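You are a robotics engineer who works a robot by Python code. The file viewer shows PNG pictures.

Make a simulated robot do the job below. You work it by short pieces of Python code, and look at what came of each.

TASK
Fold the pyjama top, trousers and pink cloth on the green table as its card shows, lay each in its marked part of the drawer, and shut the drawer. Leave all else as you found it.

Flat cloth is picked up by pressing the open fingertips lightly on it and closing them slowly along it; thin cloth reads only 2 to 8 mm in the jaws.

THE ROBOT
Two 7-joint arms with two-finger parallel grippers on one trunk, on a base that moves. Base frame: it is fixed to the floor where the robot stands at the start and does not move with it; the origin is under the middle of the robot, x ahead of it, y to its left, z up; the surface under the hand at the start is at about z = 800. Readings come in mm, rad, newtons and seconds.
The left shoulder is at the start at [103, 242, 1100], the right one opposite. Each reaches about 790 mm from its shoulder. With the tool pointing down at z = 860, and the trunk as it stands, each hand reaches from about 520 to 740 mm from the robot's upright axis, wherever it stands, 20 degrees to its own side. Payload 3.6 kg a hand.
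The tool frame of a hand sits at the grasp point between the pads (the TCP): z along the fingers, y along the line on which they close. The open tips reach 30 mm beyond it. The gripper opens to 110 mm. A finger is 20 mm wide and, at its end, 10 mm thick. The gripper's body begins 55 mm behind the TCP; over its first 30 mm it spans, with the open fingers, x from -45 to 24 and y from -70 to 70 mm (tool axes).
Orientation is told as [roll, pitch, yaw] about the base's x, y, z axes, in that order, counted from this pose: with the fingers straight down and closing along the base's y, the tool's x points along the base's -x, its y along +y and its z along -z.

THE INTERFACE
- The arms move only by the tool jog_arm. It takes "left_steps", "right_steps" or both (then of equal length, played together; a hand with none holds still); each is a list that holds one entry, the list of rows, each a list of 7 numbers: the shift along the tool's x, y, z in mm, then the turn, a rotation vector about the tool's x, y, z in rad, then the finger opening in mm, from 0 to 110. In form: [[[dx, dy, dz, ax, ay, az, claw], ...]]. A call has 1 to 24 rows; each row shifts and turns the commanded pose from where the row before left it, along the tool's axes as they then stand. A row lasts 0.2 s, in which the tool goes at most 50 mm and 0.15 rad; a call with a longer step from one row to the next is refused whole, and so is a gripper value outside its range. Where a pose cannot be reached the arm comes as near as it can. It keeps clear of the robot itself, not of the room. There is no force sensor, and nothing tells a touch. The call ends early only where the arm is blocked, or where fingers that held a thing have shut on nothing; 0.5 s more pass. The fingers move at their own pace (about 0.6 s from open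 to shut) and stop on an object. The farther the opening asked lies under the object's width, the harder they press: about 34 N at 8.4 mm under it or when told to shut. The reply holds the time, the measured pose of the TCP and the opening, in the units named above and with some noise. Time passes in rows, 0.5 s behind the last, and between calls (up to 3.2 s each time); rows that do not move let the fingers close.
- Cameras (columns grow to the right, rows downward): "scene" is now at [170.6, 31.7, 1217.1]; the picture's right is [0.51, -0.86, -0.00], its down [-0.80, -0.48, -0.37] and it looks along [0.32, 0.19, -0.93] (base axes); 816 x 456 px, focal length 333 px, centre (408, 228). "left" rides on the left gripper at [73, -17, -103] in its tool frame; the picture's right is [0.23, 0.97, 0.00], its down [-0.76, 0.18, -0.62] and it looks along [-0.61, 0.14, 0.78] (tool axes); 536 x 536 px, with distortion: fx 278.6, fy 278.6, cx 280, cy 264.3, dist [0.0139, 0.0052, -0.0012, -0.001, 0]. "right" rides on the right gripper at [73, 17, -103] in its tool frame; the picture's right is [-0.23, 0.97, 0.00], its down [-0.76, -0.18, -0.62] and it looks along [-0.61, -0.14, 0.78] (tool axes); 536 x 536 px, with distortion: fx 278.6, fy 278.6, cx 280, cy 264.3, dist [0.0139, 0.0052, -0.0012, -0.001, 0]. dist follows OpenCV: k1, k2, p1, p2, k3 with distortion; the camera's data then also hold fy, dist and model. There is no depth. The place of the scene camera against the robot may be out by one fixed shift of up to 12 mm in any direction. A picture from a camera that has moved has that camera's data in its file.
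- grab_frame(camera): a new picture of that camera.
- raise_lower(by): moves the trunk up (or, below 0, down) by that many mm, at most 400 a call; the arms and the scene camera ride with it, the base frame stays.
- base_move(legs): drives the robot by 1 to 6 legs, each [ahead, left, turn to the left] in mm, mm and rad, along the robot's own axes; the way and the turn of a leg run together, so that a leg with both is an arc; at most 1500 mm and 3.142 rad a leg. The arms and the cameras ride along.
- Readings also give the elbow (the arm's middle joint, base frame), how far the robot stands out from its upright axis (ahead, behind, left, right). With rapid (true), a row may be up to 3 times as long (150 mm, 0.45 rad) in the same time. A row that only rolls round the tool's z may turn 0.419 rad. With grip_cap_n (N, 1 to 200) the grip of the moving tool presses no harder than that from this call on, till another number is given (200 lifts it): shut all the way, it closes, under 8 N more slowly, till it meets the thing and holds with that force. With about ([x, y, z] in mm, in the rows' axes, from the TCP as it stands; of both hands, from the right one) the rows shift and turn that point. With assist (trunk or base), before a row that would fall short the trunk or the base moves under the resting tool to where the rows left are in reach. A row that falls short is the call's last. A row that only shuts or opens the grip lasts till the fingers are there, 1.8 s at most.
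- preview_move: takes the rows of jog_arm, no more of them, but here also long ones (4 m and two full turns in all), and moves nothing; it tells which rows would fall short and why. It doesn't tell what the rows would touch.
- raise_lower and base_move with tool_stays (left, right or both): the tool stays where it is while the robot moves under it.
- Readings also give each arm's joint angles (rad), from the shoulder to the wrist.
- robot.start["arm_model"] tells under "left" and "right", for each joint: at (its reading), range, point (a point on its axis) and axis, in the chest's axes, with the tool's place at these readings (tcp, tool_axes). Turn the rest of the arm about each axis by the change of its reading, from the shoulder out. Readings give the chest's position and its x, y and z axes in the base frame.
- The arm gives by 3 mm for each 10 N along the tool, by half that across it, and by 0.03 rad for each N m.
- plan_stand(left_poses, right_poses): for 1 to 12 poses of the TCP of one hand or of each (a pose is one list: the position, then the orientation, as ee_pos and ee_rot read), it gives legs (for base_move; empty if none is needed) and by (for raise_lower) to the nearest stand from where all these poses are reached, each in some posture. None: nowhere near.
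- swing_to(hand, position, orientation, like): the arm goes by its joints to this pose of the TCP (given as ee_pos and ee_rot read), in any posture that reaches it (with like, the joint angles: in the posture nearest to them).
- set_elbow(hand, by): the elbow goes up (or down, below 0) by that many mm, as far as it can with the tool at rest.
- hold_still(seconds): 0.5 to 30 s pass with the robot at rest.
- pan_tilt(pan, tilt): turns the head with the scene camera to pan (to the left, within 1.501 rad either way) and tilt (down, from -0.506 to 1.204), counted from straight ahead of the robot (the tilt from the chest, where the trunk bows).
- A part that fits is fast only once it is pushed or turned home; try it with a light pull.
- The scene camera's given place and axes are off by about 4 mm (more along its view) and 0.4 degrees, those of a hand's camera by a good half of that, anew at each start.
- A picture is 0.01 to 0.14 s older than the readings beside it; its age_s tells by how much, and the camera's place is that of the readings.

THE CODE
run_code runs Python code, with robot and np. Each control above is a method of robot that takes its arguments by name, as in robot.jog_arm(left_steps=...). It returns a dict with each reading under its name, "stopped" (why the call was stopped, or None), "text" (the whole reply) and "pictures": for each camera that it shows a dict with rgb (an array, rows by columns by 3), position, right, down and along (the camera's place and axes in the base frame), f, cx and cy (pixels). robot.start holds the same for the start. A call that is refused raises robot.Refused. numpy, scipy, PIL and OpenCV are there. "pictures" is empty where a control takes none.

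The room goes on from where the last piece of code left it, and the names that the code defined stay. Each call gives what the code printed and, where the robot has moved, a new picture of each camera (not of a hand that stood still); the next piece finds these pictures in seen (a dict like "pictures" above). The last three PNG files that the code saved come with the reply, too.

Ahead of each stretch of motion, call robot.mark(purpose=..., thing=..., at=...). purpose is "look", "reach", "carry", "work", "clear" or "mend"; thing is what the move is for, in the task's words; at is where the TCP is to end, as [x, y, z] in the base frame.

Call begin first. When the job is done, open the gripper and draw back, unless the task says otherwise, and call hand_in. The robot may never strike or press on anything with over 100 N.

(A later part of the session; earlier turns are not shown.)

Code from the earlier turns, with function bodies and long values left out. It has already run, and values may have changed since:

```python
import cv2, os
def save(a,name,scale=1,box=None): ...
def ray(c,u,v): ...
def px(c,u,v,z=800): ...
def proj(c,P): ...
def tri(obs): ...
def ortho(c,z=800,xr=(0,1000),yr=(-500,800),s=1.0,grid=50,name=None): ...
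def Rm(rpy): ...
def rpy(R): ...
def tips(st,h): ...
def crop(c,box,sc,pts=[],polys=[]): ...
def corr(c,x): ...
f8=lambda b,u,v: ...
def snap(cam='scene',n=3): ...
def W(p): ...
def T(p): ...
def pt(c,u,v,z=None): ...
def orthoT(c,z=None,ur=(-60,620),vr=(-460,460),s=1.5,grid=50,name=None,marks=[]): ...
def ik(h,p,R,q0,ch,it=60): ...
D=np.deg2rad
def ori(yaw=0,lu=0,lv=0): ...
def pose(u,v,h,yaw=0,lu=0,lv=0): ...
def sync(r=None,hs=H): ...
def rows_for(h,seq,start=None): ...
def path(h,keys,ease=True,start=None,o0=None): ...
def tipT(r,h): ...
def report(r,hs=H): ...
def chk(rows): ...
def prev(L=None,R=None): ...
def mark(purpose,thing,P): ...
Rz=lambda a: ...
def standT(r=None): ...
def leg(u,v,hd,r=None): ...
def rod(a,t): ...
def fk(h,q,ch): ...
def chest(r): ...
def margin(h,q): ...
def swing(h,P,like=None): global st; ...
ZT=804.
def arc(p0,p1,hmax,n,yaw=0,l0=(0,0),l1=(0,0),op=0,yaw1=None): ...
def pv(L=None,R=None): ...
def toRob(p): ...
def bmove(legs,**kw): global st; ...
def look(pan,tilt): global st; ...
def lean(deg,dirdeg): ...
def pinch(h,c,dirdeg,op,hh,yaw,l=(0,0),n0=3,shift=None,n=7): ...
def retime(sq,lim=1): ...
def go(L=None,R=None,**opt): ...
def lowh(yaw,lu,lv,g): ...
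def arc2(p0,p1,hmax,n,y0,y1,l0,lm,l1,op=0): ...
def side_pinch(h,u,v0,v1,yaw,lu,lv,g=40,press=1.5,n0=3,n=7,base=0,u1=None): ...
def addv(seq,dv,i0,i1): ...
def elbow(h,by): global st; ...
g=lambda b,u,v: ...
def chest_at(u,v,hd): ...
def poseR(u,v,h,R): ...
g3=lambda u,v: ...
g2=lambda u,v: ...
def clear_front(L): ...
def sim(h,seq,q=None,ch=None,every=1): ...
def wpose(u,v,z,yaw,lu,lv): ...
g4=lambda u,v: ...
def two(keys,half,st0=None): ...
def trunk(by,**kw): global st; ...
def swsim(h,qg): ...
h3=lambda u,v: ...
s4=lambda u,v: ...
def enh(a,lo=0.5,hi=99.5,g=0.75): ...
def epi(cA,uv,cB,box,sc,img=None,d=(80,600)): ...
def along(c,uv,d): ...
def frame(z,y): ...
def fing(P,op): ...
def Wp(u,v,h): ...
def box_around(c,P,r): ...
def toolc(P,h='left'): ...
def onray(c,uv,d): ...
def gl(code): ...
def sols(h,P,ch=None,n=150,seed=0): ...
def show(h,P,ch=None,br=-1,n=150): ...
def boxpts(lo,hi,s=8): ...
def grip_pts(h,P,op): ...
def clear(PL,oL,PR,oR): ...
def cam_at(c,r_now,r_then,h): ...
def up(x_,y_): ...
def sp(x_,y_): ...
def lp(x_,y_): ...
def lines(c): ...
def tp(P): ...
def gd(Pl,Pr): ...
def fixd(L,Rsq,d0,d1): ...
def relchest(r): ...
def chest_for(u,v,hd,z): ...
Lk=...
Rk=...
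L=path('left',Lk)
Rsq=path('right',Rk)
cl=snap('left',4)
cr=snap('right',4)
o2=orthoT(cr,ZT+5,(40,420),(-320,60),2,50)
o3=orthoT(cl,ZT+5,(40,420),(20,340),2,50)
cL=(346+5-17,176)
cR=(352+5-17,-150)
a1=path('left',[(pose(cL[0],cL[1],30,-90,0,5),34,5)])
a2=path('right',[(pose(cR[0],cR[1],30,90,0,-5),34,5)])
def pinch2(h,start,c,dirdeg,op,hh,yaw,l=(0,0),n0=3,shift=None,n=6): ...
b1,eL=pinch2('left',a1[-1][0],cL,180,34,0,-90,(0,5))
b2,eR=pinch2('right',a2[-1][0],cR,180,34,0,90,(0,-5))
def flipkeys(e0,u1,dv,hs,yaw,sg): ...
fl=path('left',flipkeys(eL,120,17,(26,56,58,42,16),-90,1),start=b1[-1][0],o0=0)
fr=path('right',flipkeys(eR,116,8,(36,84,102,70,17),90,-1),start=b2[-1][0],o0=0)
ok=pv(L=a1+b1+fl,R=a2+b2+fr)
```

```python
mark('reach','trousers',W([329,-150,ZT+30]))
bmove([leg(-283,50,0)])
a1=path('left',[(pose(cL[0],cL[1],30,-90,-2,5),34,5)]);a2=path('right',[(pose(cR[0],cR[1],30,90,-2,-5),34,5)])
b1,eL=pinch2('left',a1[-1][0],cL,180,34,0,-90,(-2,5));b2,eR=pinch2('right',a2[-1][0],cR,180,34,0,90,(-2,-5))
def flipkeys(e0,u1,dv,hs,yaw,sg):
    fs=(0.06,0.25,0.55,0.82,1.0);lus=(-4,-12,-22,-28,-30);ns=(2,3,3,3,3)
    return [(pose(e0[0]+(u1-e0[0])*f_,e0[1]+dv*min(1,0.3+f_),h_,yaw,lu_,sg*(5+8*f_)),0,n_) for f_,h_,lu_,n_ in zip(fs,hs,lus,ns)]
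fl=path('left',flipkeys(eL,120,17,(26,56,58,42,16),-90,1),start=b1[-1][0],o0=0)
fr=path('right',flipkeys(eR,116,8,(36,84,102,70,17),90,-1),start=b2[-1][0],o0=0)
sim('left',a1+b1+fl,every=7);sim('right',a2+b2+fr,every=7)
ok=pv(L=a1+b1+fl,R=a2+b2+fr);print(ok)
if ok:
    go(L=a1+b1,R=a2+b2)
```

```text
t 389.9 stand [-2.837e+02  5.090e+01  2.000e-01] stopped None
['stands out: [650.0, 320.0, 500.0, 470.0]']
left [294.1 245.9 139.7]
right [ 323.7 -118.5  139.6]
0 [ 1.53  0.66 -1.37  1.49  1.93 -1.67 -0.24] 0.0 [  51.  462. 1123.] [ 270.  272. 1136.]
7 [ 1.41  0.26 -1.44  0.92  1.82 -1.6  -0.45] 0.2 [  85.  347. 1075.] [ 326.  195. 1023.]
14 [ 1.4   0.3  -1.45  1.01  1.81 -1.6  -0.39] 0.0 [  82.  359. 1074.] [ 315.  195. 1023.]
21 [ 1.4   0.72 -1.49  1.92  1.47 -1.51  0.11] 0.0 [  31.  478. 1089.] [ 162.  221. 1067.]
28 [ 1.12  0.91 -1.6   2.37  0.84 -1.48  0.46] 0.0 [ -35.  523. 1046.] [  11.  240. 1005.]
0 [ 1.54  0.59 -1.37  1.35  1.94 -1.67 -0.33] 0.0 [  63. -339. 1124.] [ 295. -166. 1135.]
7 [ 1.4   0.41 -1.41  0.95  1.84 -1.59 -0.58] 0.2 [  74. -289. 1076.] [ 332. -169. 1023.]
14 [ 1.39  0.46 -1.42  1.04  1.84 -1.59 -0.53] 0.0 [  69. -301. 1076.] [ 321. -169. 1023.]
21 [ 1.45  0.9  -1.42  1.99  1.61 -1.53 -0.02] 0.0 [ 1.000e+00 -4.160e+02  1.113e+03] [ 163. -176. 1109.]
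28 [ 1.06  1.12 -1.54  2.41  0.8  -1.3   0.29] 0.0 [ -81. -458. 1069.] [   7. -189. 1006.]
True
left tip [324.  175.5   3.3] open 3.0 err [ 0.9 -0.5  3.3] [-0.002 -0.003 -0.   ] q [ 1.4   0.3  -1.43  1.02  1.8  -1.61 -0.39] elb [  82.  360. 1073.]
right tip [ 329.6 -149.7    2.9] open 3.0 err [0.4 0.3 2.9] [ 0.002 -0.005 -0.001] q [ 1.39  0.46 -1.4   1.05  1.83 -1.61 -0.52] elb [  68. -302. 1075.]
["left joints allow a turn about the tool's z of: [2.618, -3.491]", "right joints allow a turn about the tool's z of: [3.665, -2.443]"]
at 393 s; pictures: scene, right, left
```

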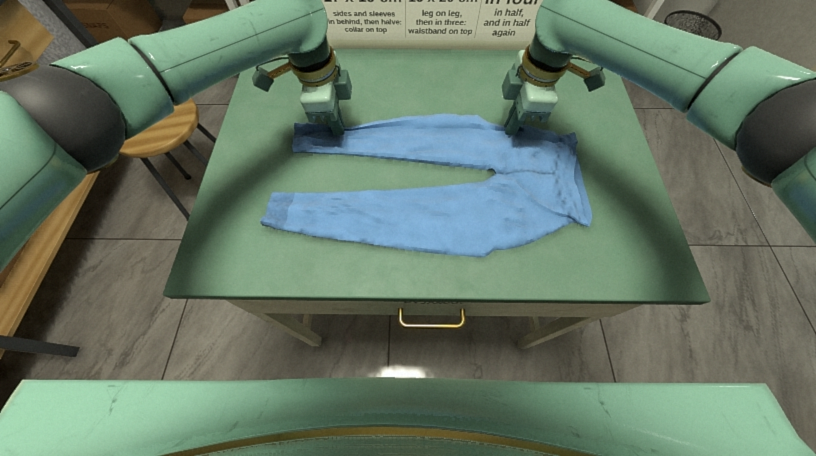

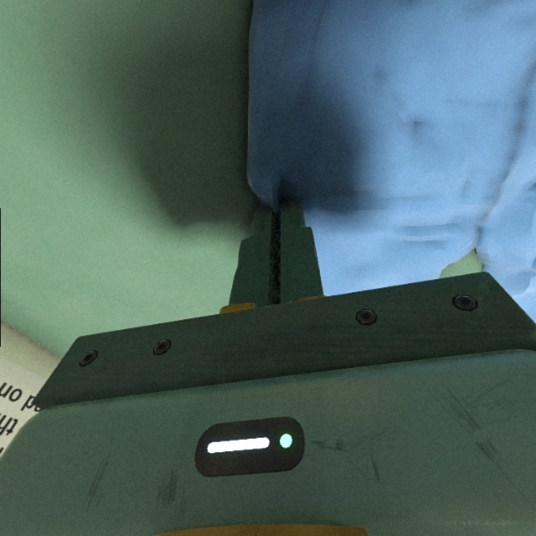

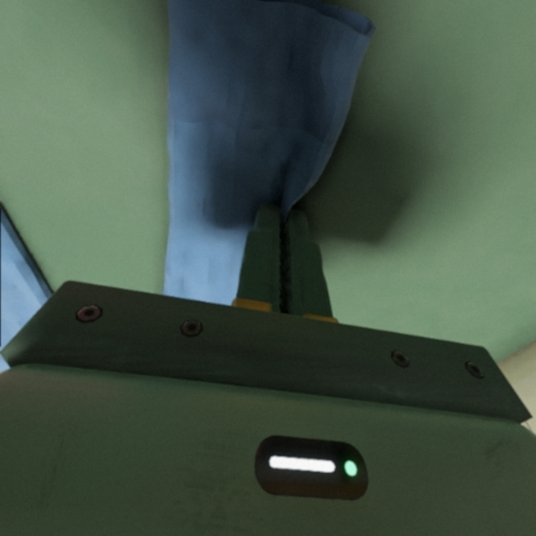

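```python
mark('work','trousers',fr[-1][0]);go(L=fl,R=fr)
cs=snap('scene',4);orthoT(cs,ZT+10,(-20,400),(-360,360),1.9,50,'a.png')
```

```text
left tip [119.7 192.8  16.6] open 3.0 err [-0.3 -0.2  0.6] [-0.004 -0.001  0.003] q [ 1.09  0.92 -1.58  2.38  0.83 -1.49  0.45] elb [ -38.  523. 1042.]
right tip [ 115.6 -141.7   17.5] open 3.0 err [-0.3  0.5  0.6] [-0.004  0.003 -0.001] q [ 1.03  1.12 -1.51  2.41  0.81 -1.32  0.29] elb [ -82. -457. 1066.]
["left joints allow a turn about the tool's z of: [4.014, -3.665]", "right joints allow a turn about the tool's z of: [3.84, -3.84]"]
at 398 s; pictures: scene, right, left, a.png
```

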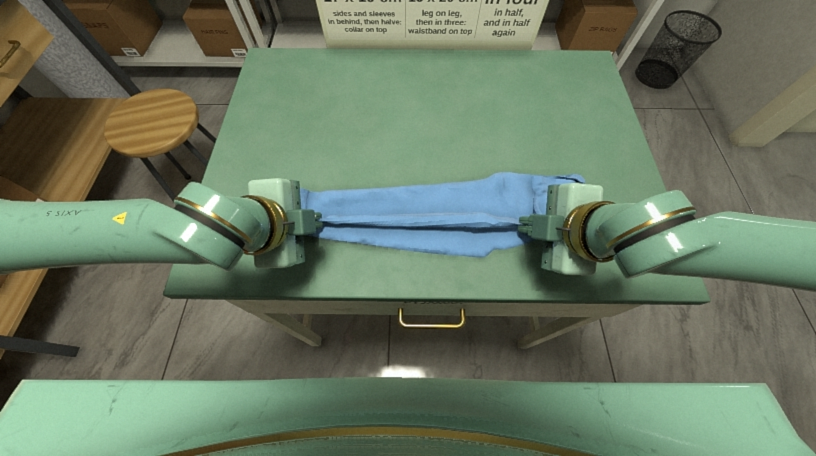

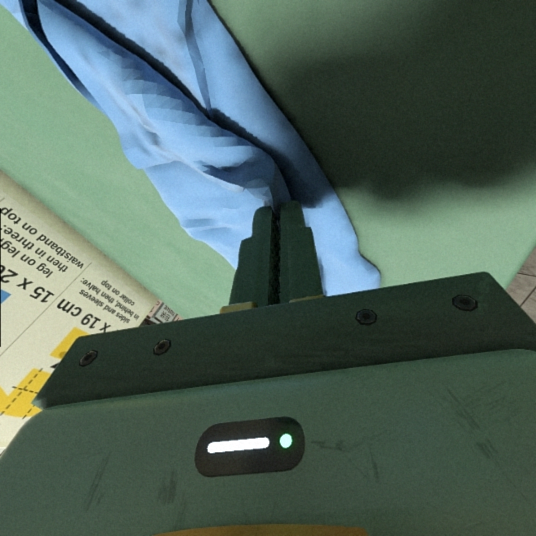

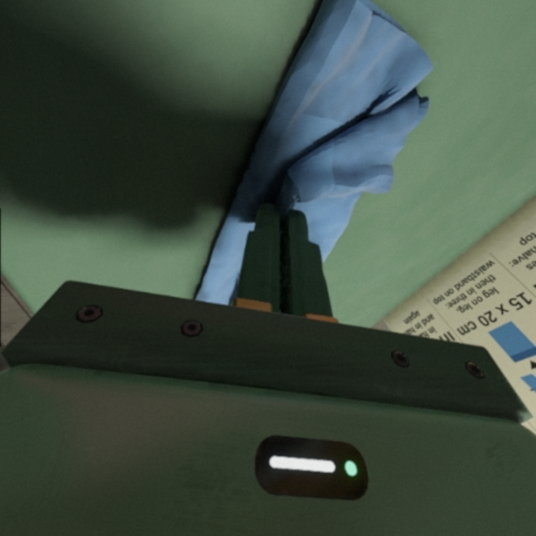

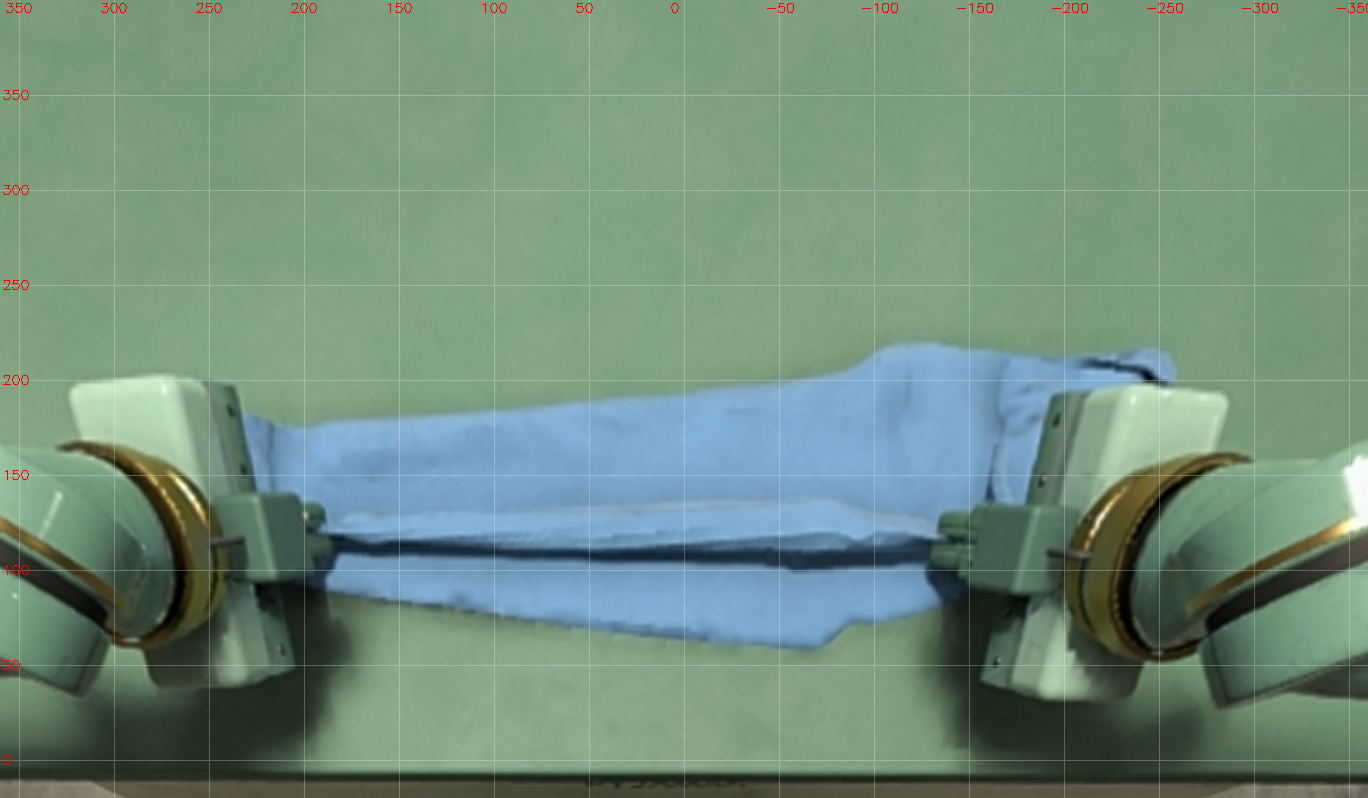

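```python
cl=snap('left',5);cr=snap('right',5)
save(np.hstack([enh(crop(cl,(180,0,460,310),3)),enh(crop(cr,(0,0,400,310),3))]),'b.png')
save(enh(crop(cs,(290,160,600,270),5)),'s.png')
```

```text
at 398 s; pictures: s.png
```

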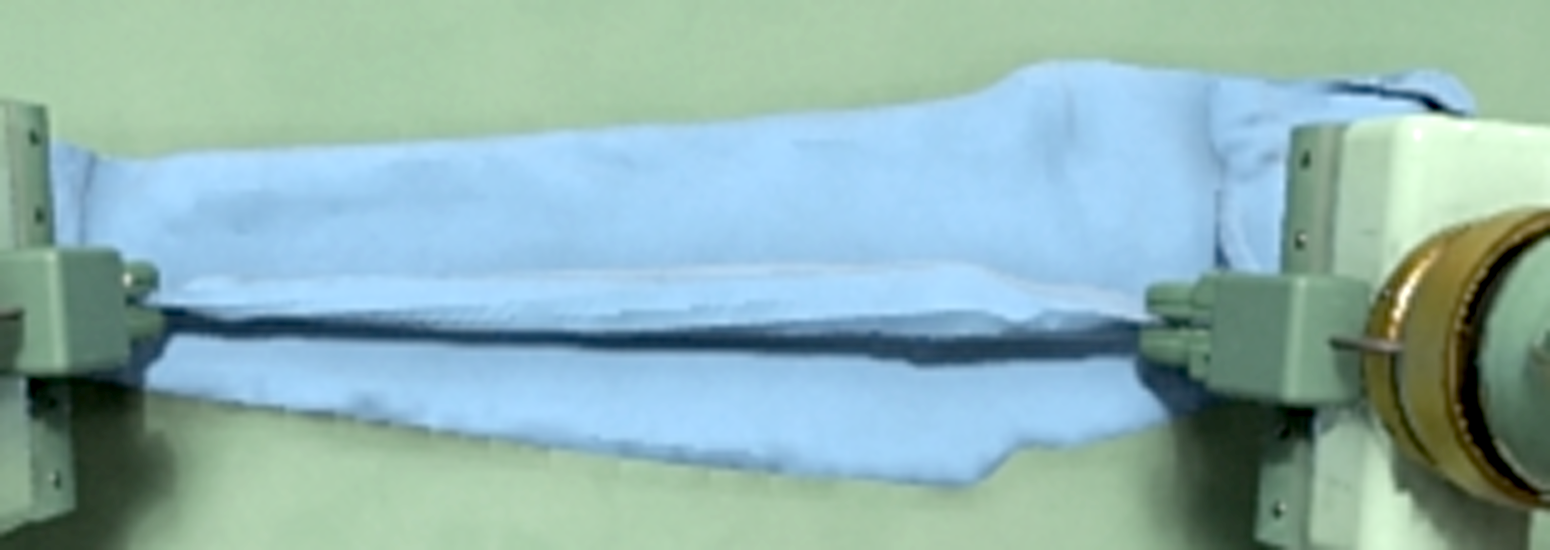

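View b.png

```text
The path b.png is not an absolute path, it should start with `/`. Maybe you meant /b.png?
```

```python
save(enh(crop(cl,(180,0,460,310),3)),'l2.png');save(enh(crop(cr,(0,0,400,310),3)),'r2.png')
o2=orthoT(cr,ZT+15,(40,260),(-300,-60),3,50)
o3=orthoT(cl,ZT+15,(40,260),(100,320),3,50)
save(np.hstack([o3,o2]),'o.png')
```

```text
at 398 s; pictures: l2.png, r2.png, o.png
```

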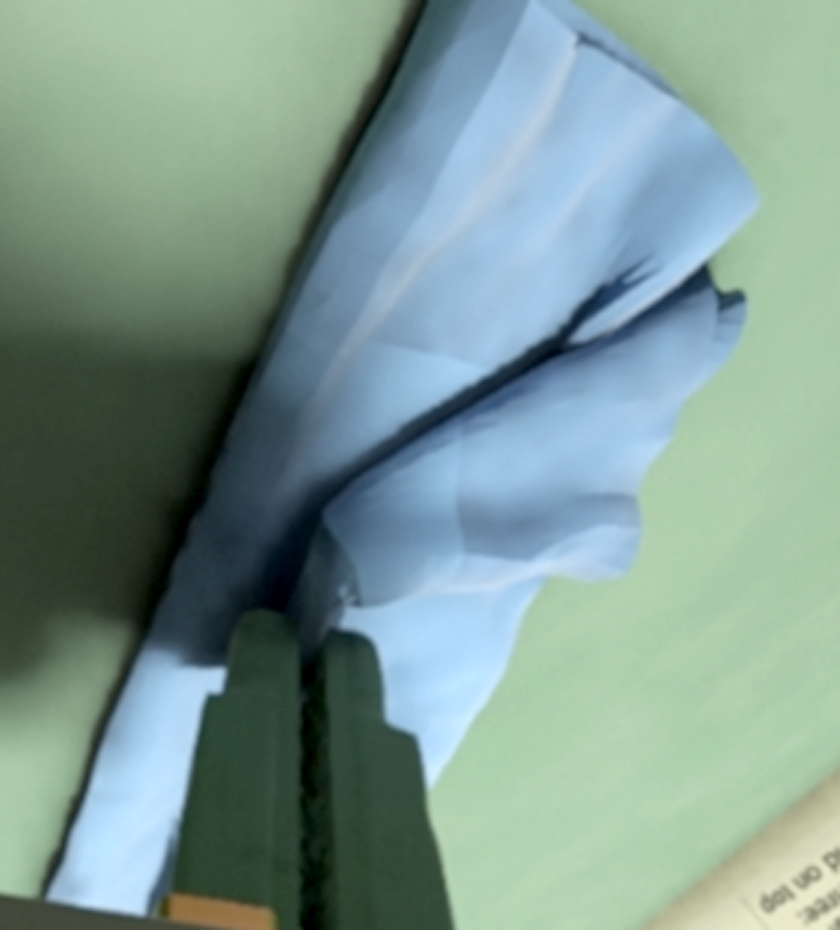

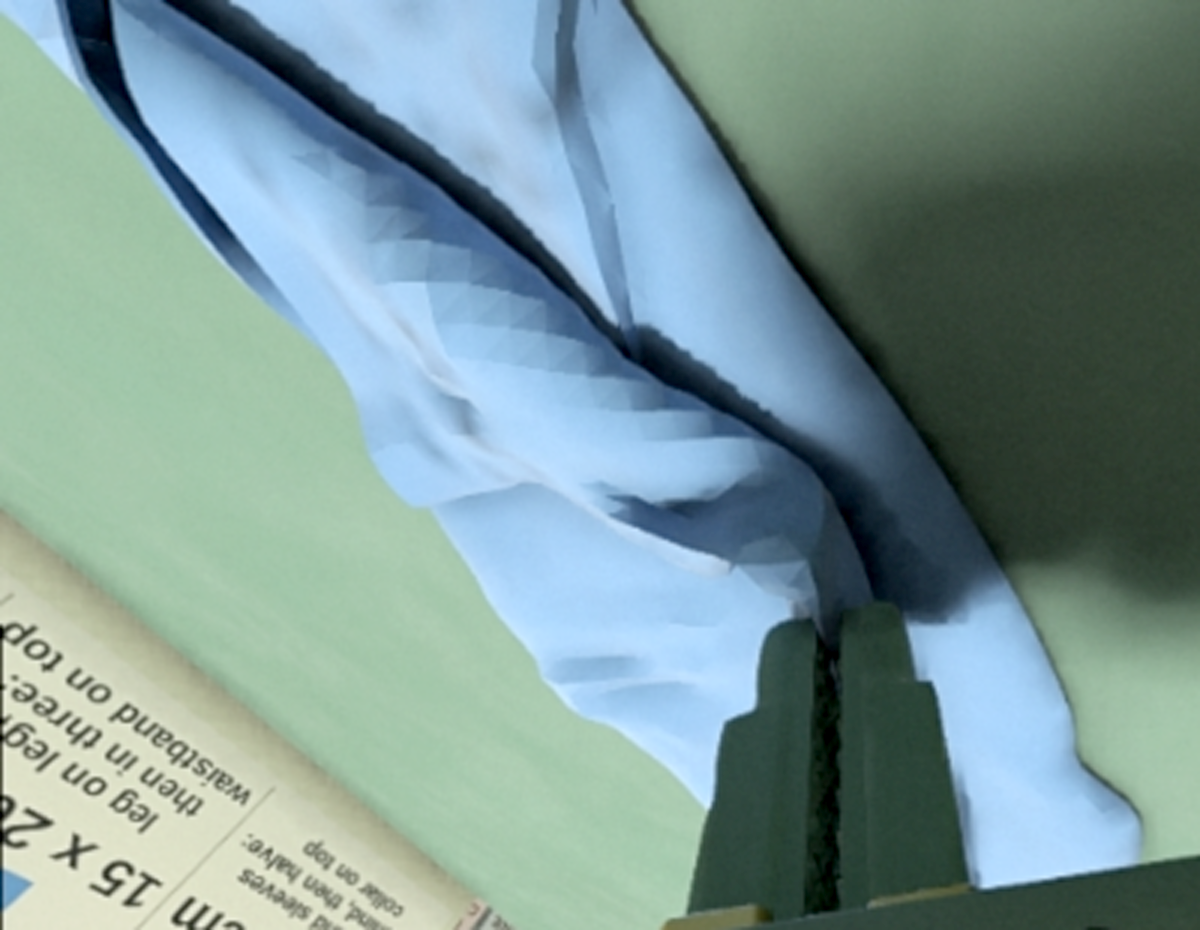

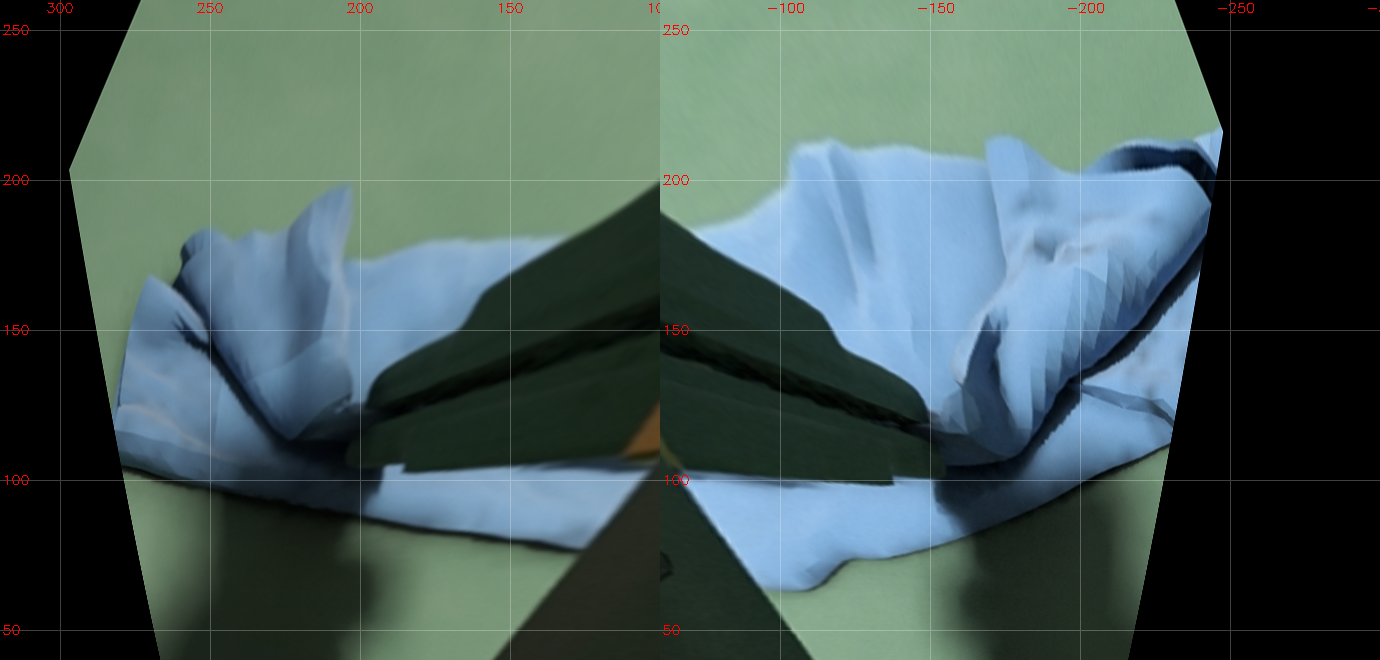

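```python
Lk=[(pose(102,194,17,-90,-30,16),None,2),(pose(98,194,20,-90,-28,16),20,2),(pose(64,194,20,-90,-20,20),22,3),(pose(66,200,60,-90,-14,20),30,2),(pose(175,235,120,-90,-5,18),36,5)]
Rk=[(pose(97,-144,18,90,-30,-18),None,2),(pose(93,-144,21,90,-27,-18),20,2),(pose(60,-144,21,90,-17,-22),22,3),(pose(62,-150,60,90,-10,-22),30,2),(pose(185,-205,120,90,-5,-18),36,5)]
L=path('left',Lk);Rsq=path('right',Rk)
ok=pv(L=L,R=Rsq);print(ok)
if ok:
    mark('clear','trousers',Rk[-1][0]);go(L=L,R=Rsq)
    cs=snap('scene',4);cl=snap('left',4);cr=snap('right',4)
    orthoT(cs,ZT+12,(20,280),(-320,340),2.2,50,'a.png')
    save(np.hstack([orthoT(cl,ZT+15,(40,260),(60,320),3,50),orthoT(cr,ZT+15,(40,260),(-300,-40),3,50)]),'o.png')
```

```text
True
left tip [175.  234.9 121.1] open 37.0 err [-0.  -0.   1.1] [-0.002 -0.003 -0.003] q [ 1.53  0.98 -1.45  2.03  1.97 -1.5  -0.11] elb [ -15.  537. 1135.]
right tip [ 184.7 -205.2  120.2] open 35.5 err [-0.3 -0.1  0.2] [-0.002  0.001  0.002] q [ 1.49  1.14 -1.4   1.95  2.06 -1.52 -0.35] elb [ -55. -461. 1138.]
["left joints allow a turn about the tool's z of: [2.967, -3.142]", "right joints allow a turn about the tool's z of: [3.491, -2.793]"]
at 401 s; pictures: scene, right, left, a.png, o.png
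```

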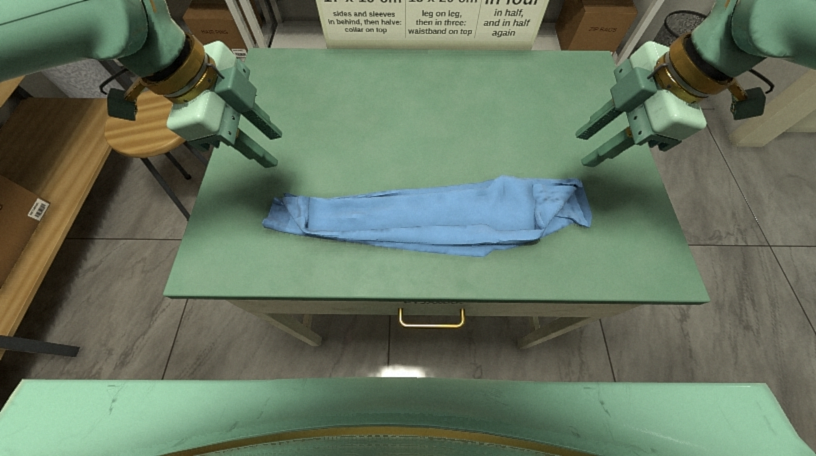

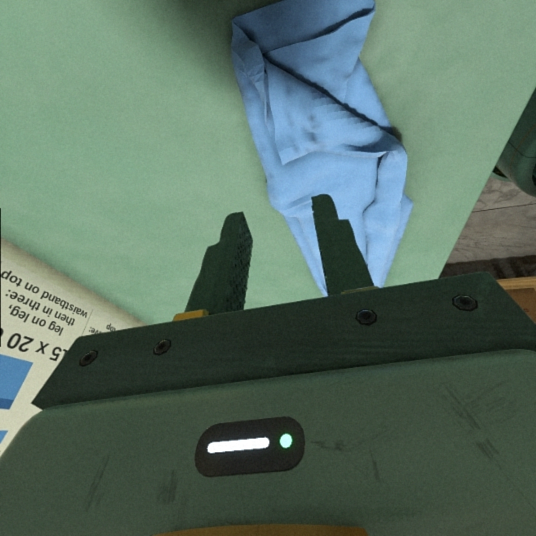

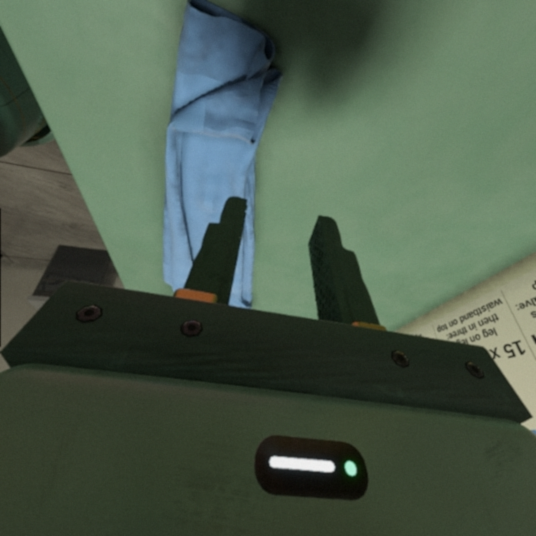

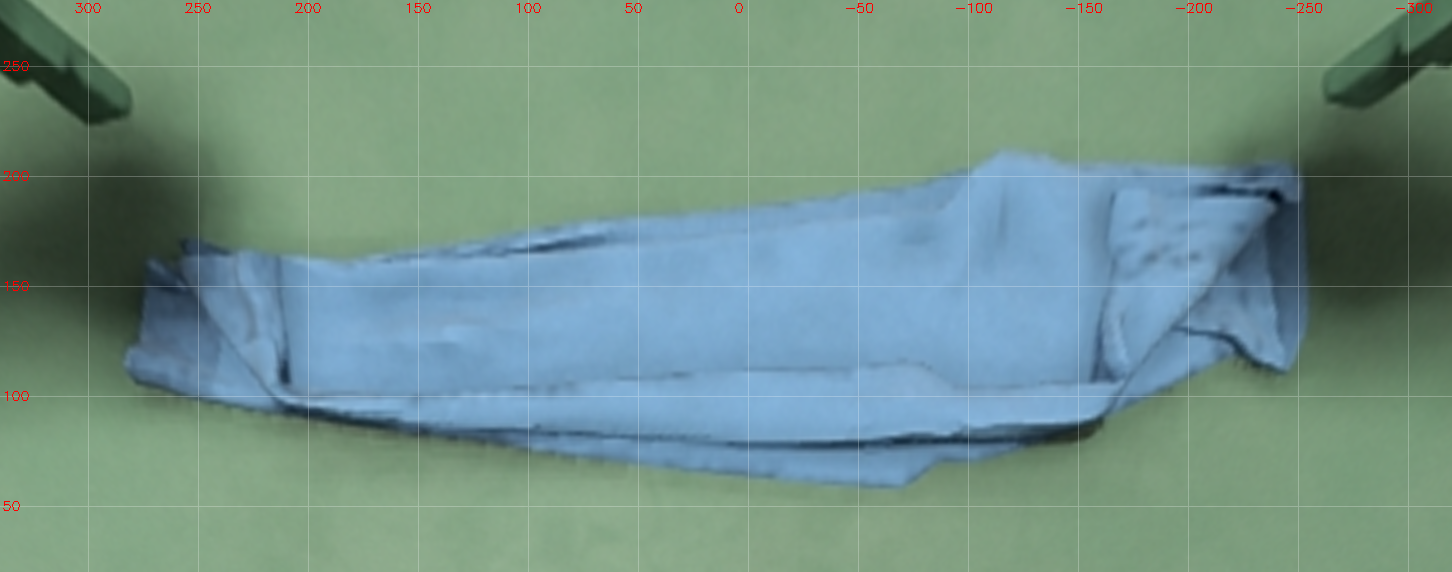

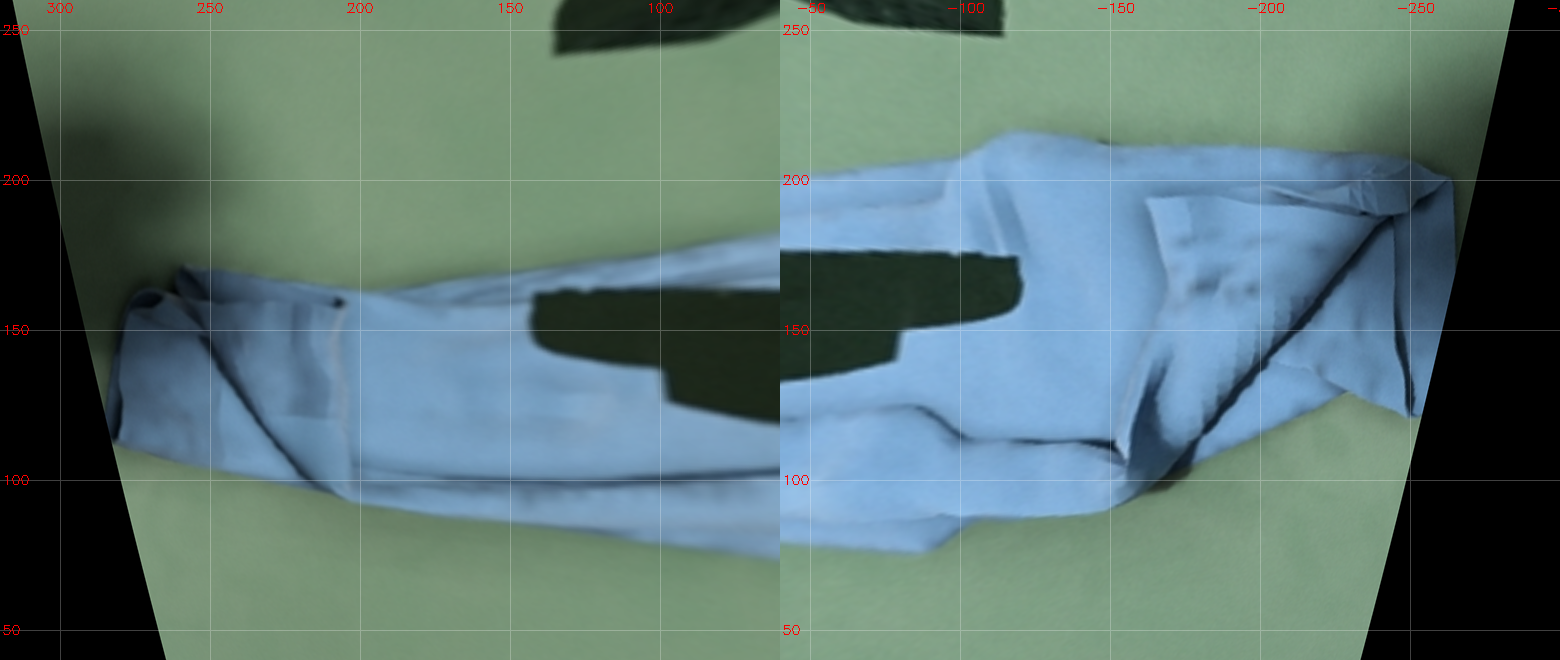

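```python
cs=snap('scene',10);cl=snap('left',6);cr=snap('right',6)
def gridcrop(c,box,sc,step=10,g=0.9):
    a=np.ascontiguousarray(enh(crop(c,box,sc),g=g))
    for x_ in range((box[0]//step+1)*step,box[2],step):
        X=int((x_+.5-box[0])*sc);cv2.line(a,(X,0),(X,6),(255,0,0),1);cv2.putText(a,str(x_),(X-12,18),0,0.38,(255,0,0),1)
    for y_ in range((box[1]//step+1)*step,box[3],step):
        Y=int((y_+.5-box[1])*sc);cv2.line(a,(0,Y),(6,Y),(255,0,0),1);cv2.putText(a,str(y_),(8,Y+4),0,0.38,(255,0,0),1)
    return a
save(np.hstack([gridcrop(cs,(250,175,330,255),9),gridcrop(cs,(515,165,595,245),9)]),'s.png')
save(np.hstack([gridcrop(cl,(150,0,300,180),5),gridcrop(cr,(220,0,420,180),5)]),'h.png')
```

```text
at 401 s; pictures: s.png, h.png
```

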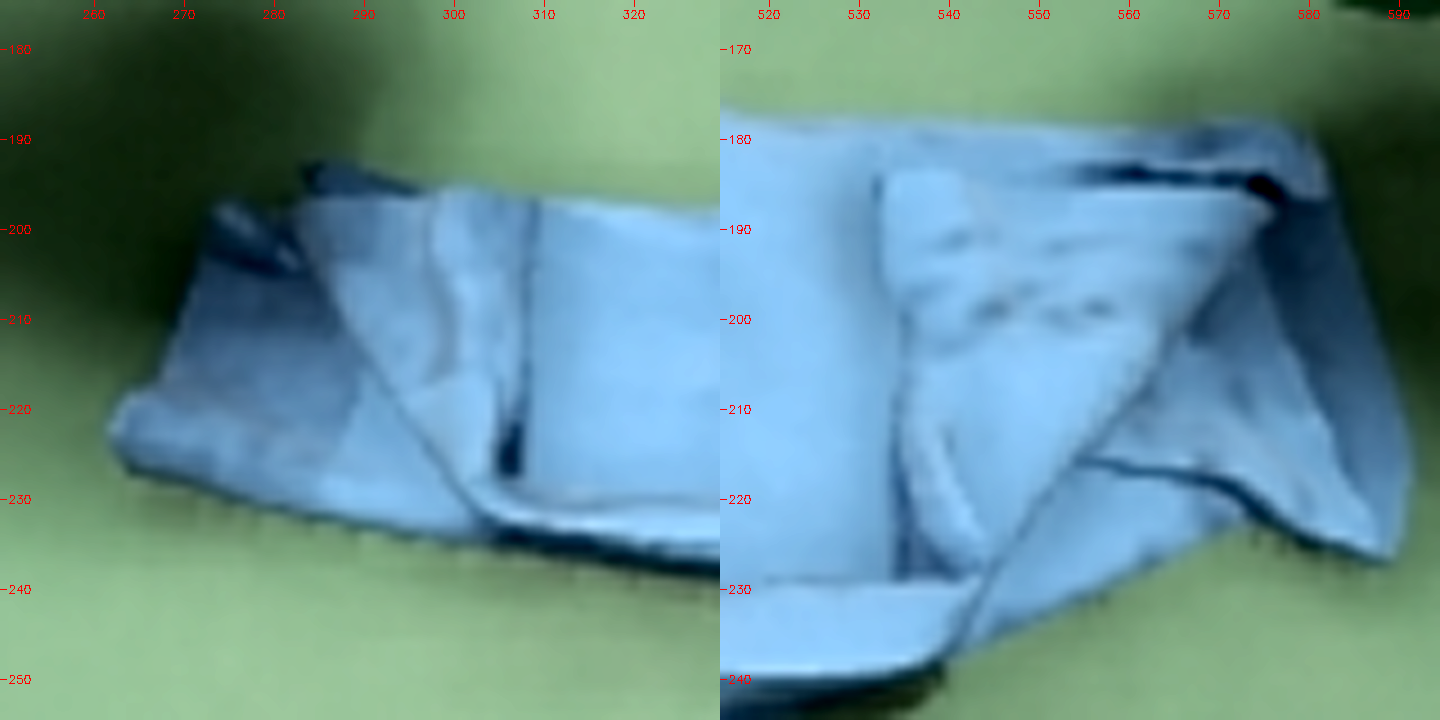

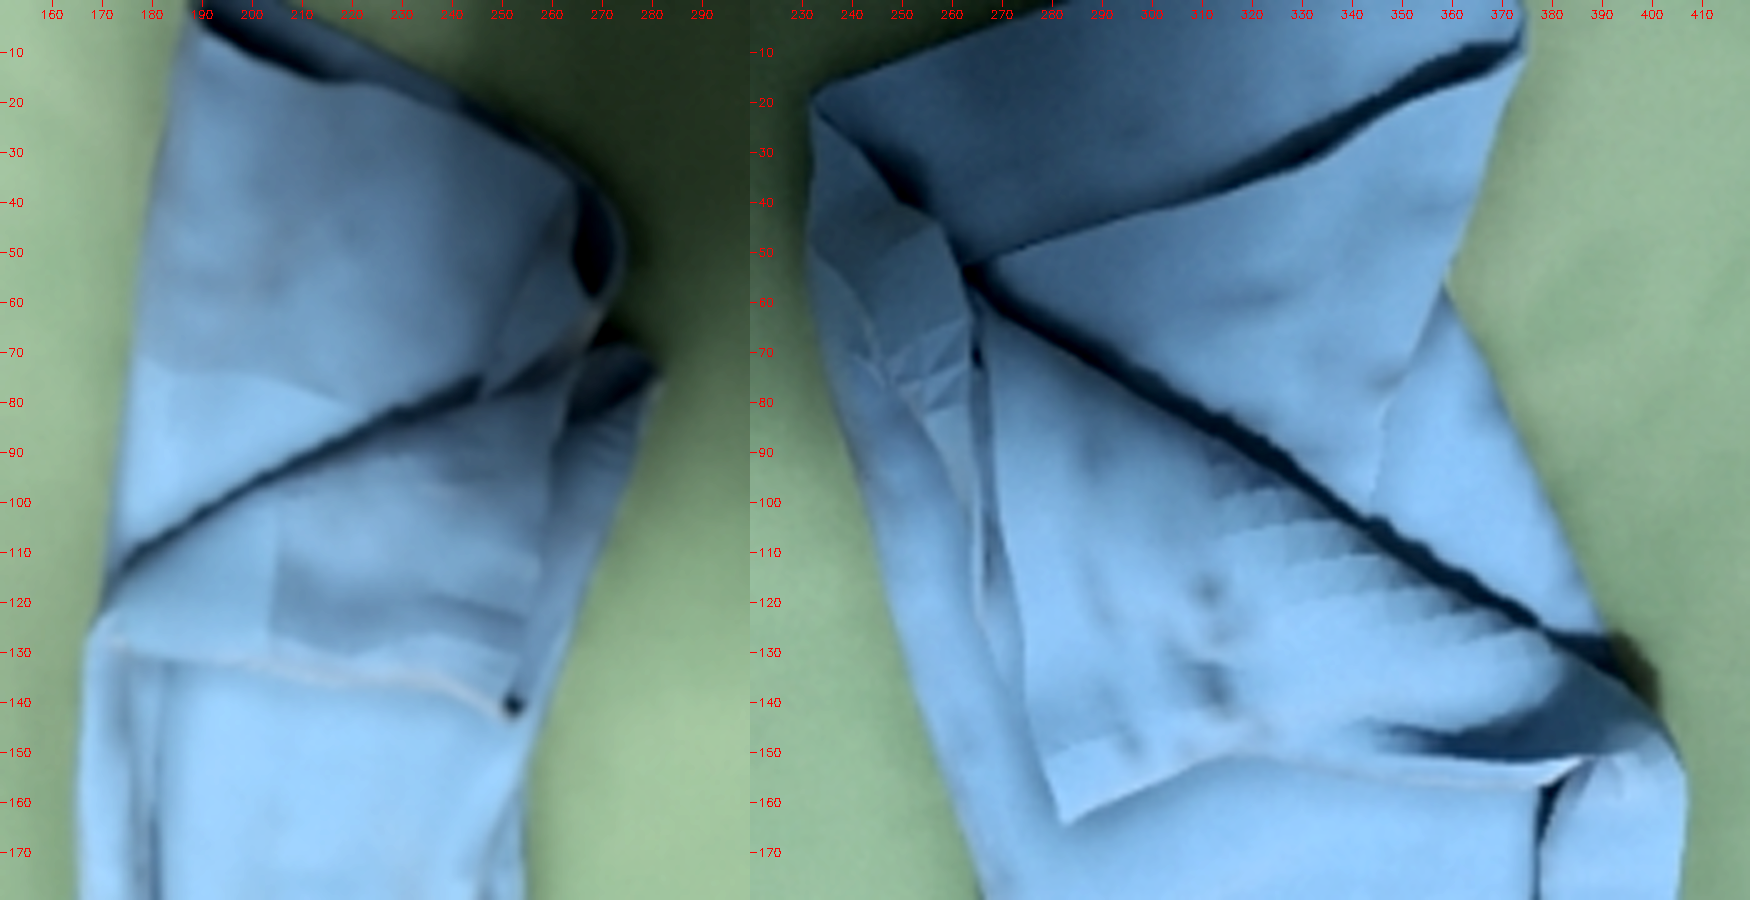

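```python
for nm,c_,s_,h_ in(('cuff corner',cl,(308.5,196),(252,143)),('cuff crease end',cl,(282.5,197),(264,73)),('cuff inner',cl,(283.5,192.5),(281,73)),('cuff junction',cl,(303.5,230),(171,124)),('lower cuff corner',cl,(262,222),(189,3)),
    ('waist corner',cr,(533,183.7),(282.5,164.5)),('lower waist corner',cr,(589,226.5),(374.5,9)),('junction',cr,(543.5,228.5),(387,151)),('crease end',cr,(575,186),(264,54)),('notch',cr,(573,222),(359,56))):
    P_,res=tri([(cs,*s_),(c_,*h_)]);print(nm,(T(P_)-[0,0,ZT]).round(),res)
```

```text
cuff corner [158. 211.  23.] [array([ 0.1, -0.1]), array([-0.2, -0.3])]
cuff crease end [160. 257.  15.] [array([-0.2,  0.3]), array([0.6, 0.8])]
cuff inner [171. 258.  12.] [array([-0.1,  0.2]), array([0.4, 0.5])]
cuff junction [ 98. 211.  20.] [array([ 0.1, -0.1]), array([-0.3, -0.3])]
lower cuff corner [113. 282.  15.] [array([-0.1,  0.1]), array([0.2, 0.2])]
waist corner [ 192. -165.   18.] [array([-0.4, -0.9]), array([ 1.5, -1.4])]
lower waist corner [ 117. -248.    5.] [array([-1.1, -1.1]), array([ 3.6, -4.3])]
junction [ 105. -164.   23.] [array([-1.4, -1.9]), array([ 4.1, -3.3])]
crease end [ 189. -241.   10.] [array([0.5, 0.8]), array([-1.8,  2.3])]
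notch [ 126. -225.    3.] [array([-0.7, -0.8]), array([ 2.2, -2.4])]
at 401 s; pictures: none, as the robot has not moved
```

```python
sync()
nL=np.array([0.6,-0.8]);nR=np.array([0.676,0.737])
cL=np.array([158,208.])-11*nL;cR=np.array([193,-165.])-12*nR
yl,yr=-143,137.5
a1=path('left',[(pose(cL[0],cL[1],45,yl,0,0),28,7)]);a2=path('right',[(pose(cR[0],cR[1],45,yr,0,0),30,7)])
b1,eL=pinch2('left',a1[-1][0],cL,127,28,10.5,yl,shift=3);b2,eR=pinch2('right',a2[-1][0],cR,227.5,30,9.5,yr,shift=3)
print(eL,eR)
ok=pv(L=a1+b1,R=a2+b2);print(ok)
if ok:
    mark('mend','trousers',b2[-1][0]);go(L=a1+b1,R=a2+b2)
    cl=snap('left',3);cr=snap('right',3)
    save(np.hstack([enh(crop(cl,(140,60,420,310),3)),enh(crop(cr,(140,60,420,310),3))]),'h.png')
```

```text
[149.59455493 219.19590653] [ 182.86122938 -176.05583201]
True
left tip [149.6 218.6  10.8] open 3.0 err [ 0.  -0.7  0.3] [0.002 0.001 0.003] q [ 1.38  0.72 -1.58  1.93  1.77 -1.73 -0.73] elb [  29.  477. 1083.]
right tip [ 183.7 -175.3    9.3] open 3.0 err [ 0.7  0.8 -0.2] [-0.001 -0.004 -0.003] q [ 1.36  0.83 -1.53  1.82  1.78 -1.69 -0.87] elb [   9. -400. 1088.]
["left joints allow a turn about the tool's z of: [2.269, -3.84]", "right joints allow a turn about the tool's z of: [3.84, -2.094]"]
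at 406 s; pictures: scene, right, left, h.png
```

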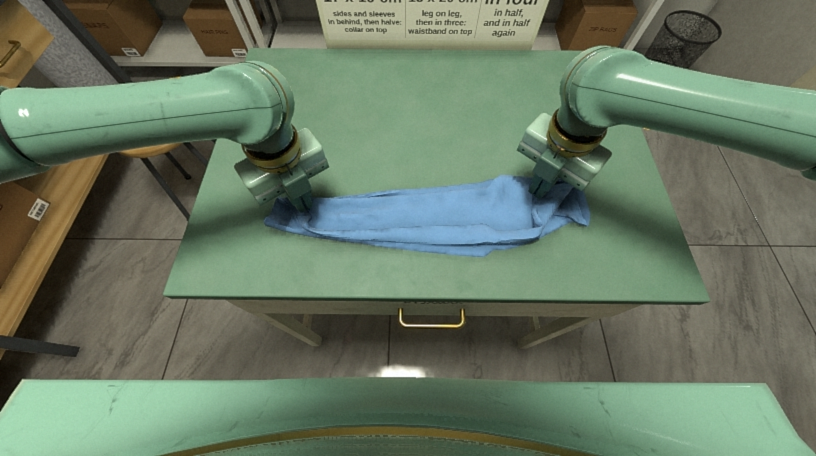

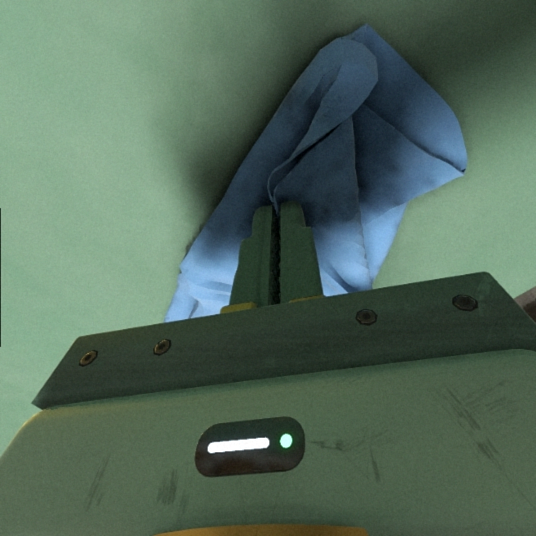

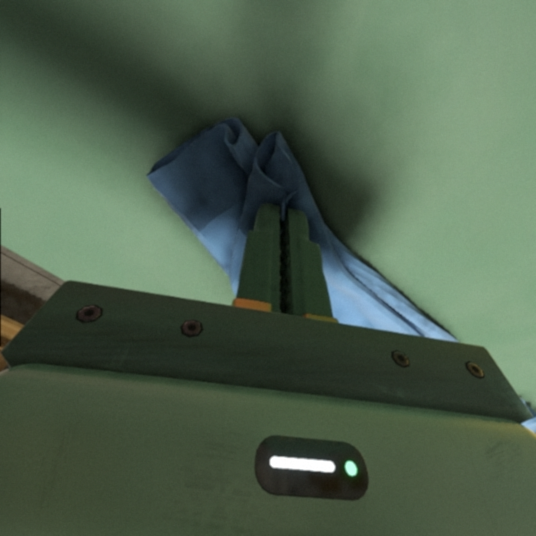

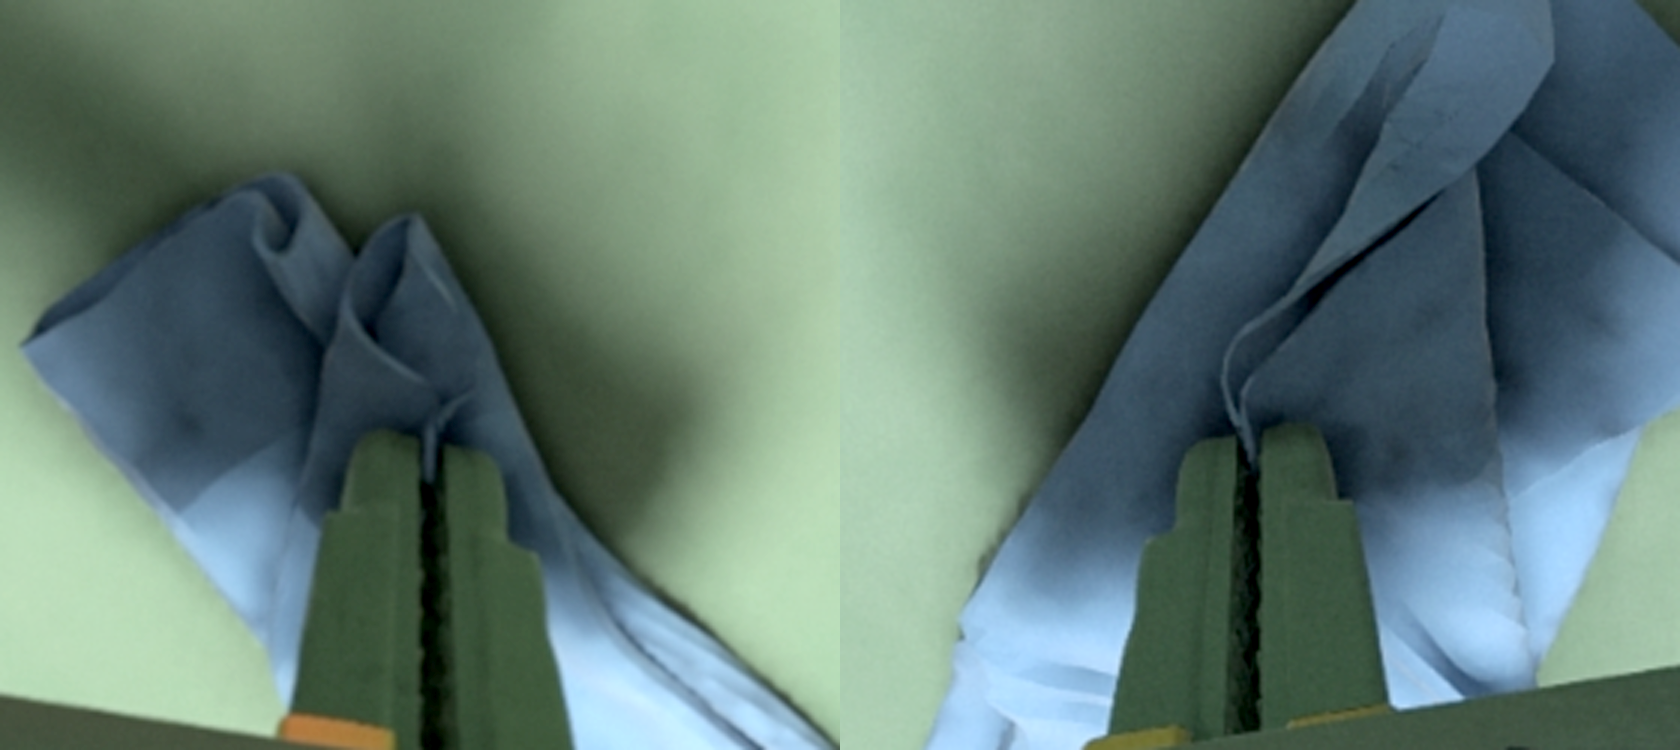

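```python
Lk=[(pose(147,223,28,yl,*lean(4,127)),0,2),(pose(136,238,42,yl,*lean(14,127)),0,2)]
Rk=[(pose(176,-183,38,yr,*lean(4,227)),0,2),(pose(151,-210,62,yr,*lean(14,227)),0,2)]
mark('mend','trousers',pose(113,-250,14,yr,*lean(30,227)))
go(L=path('left',Lk),R=path('right',Rk))
cl=snap('left',3);cr=snap('right',3);cs=snap('scene',4)
save(np.hstack([enh(crop(cl,(140,60,420,310),3)),enh(crop(cr,(140,60,420,310),3))]),'h.png')
save(enh(crop(cs,(240,140,620,280),4)),'s.png')
```

```text
left tip [136.4 237.8  42.3] open 3.0 err [ 0.5 -0.3  0.3] [0.004 0.003 0.004] q [ 1.3   0.97 -1.46  2.17  1.61 -1.51 -0.85] elb [ -27.  536. 1090.]
right tip [ 151.3 -209.7   62.2] open 2.6 err [0.3 0.3 0.2] [-0.     0.     0.002] q [ 1.31  1.18 -1.4   2.14  1.71 -1.46 -1.02] elb [ -73. -467. 1115.]
["left joints allow a turn about the tool's z of: [2.094, -3.84]", "right joints allow a turn about the tool's z of: [4.014, -1.92]"]
at 408 s; pictures: scene, right, left, h.png, s.png
```

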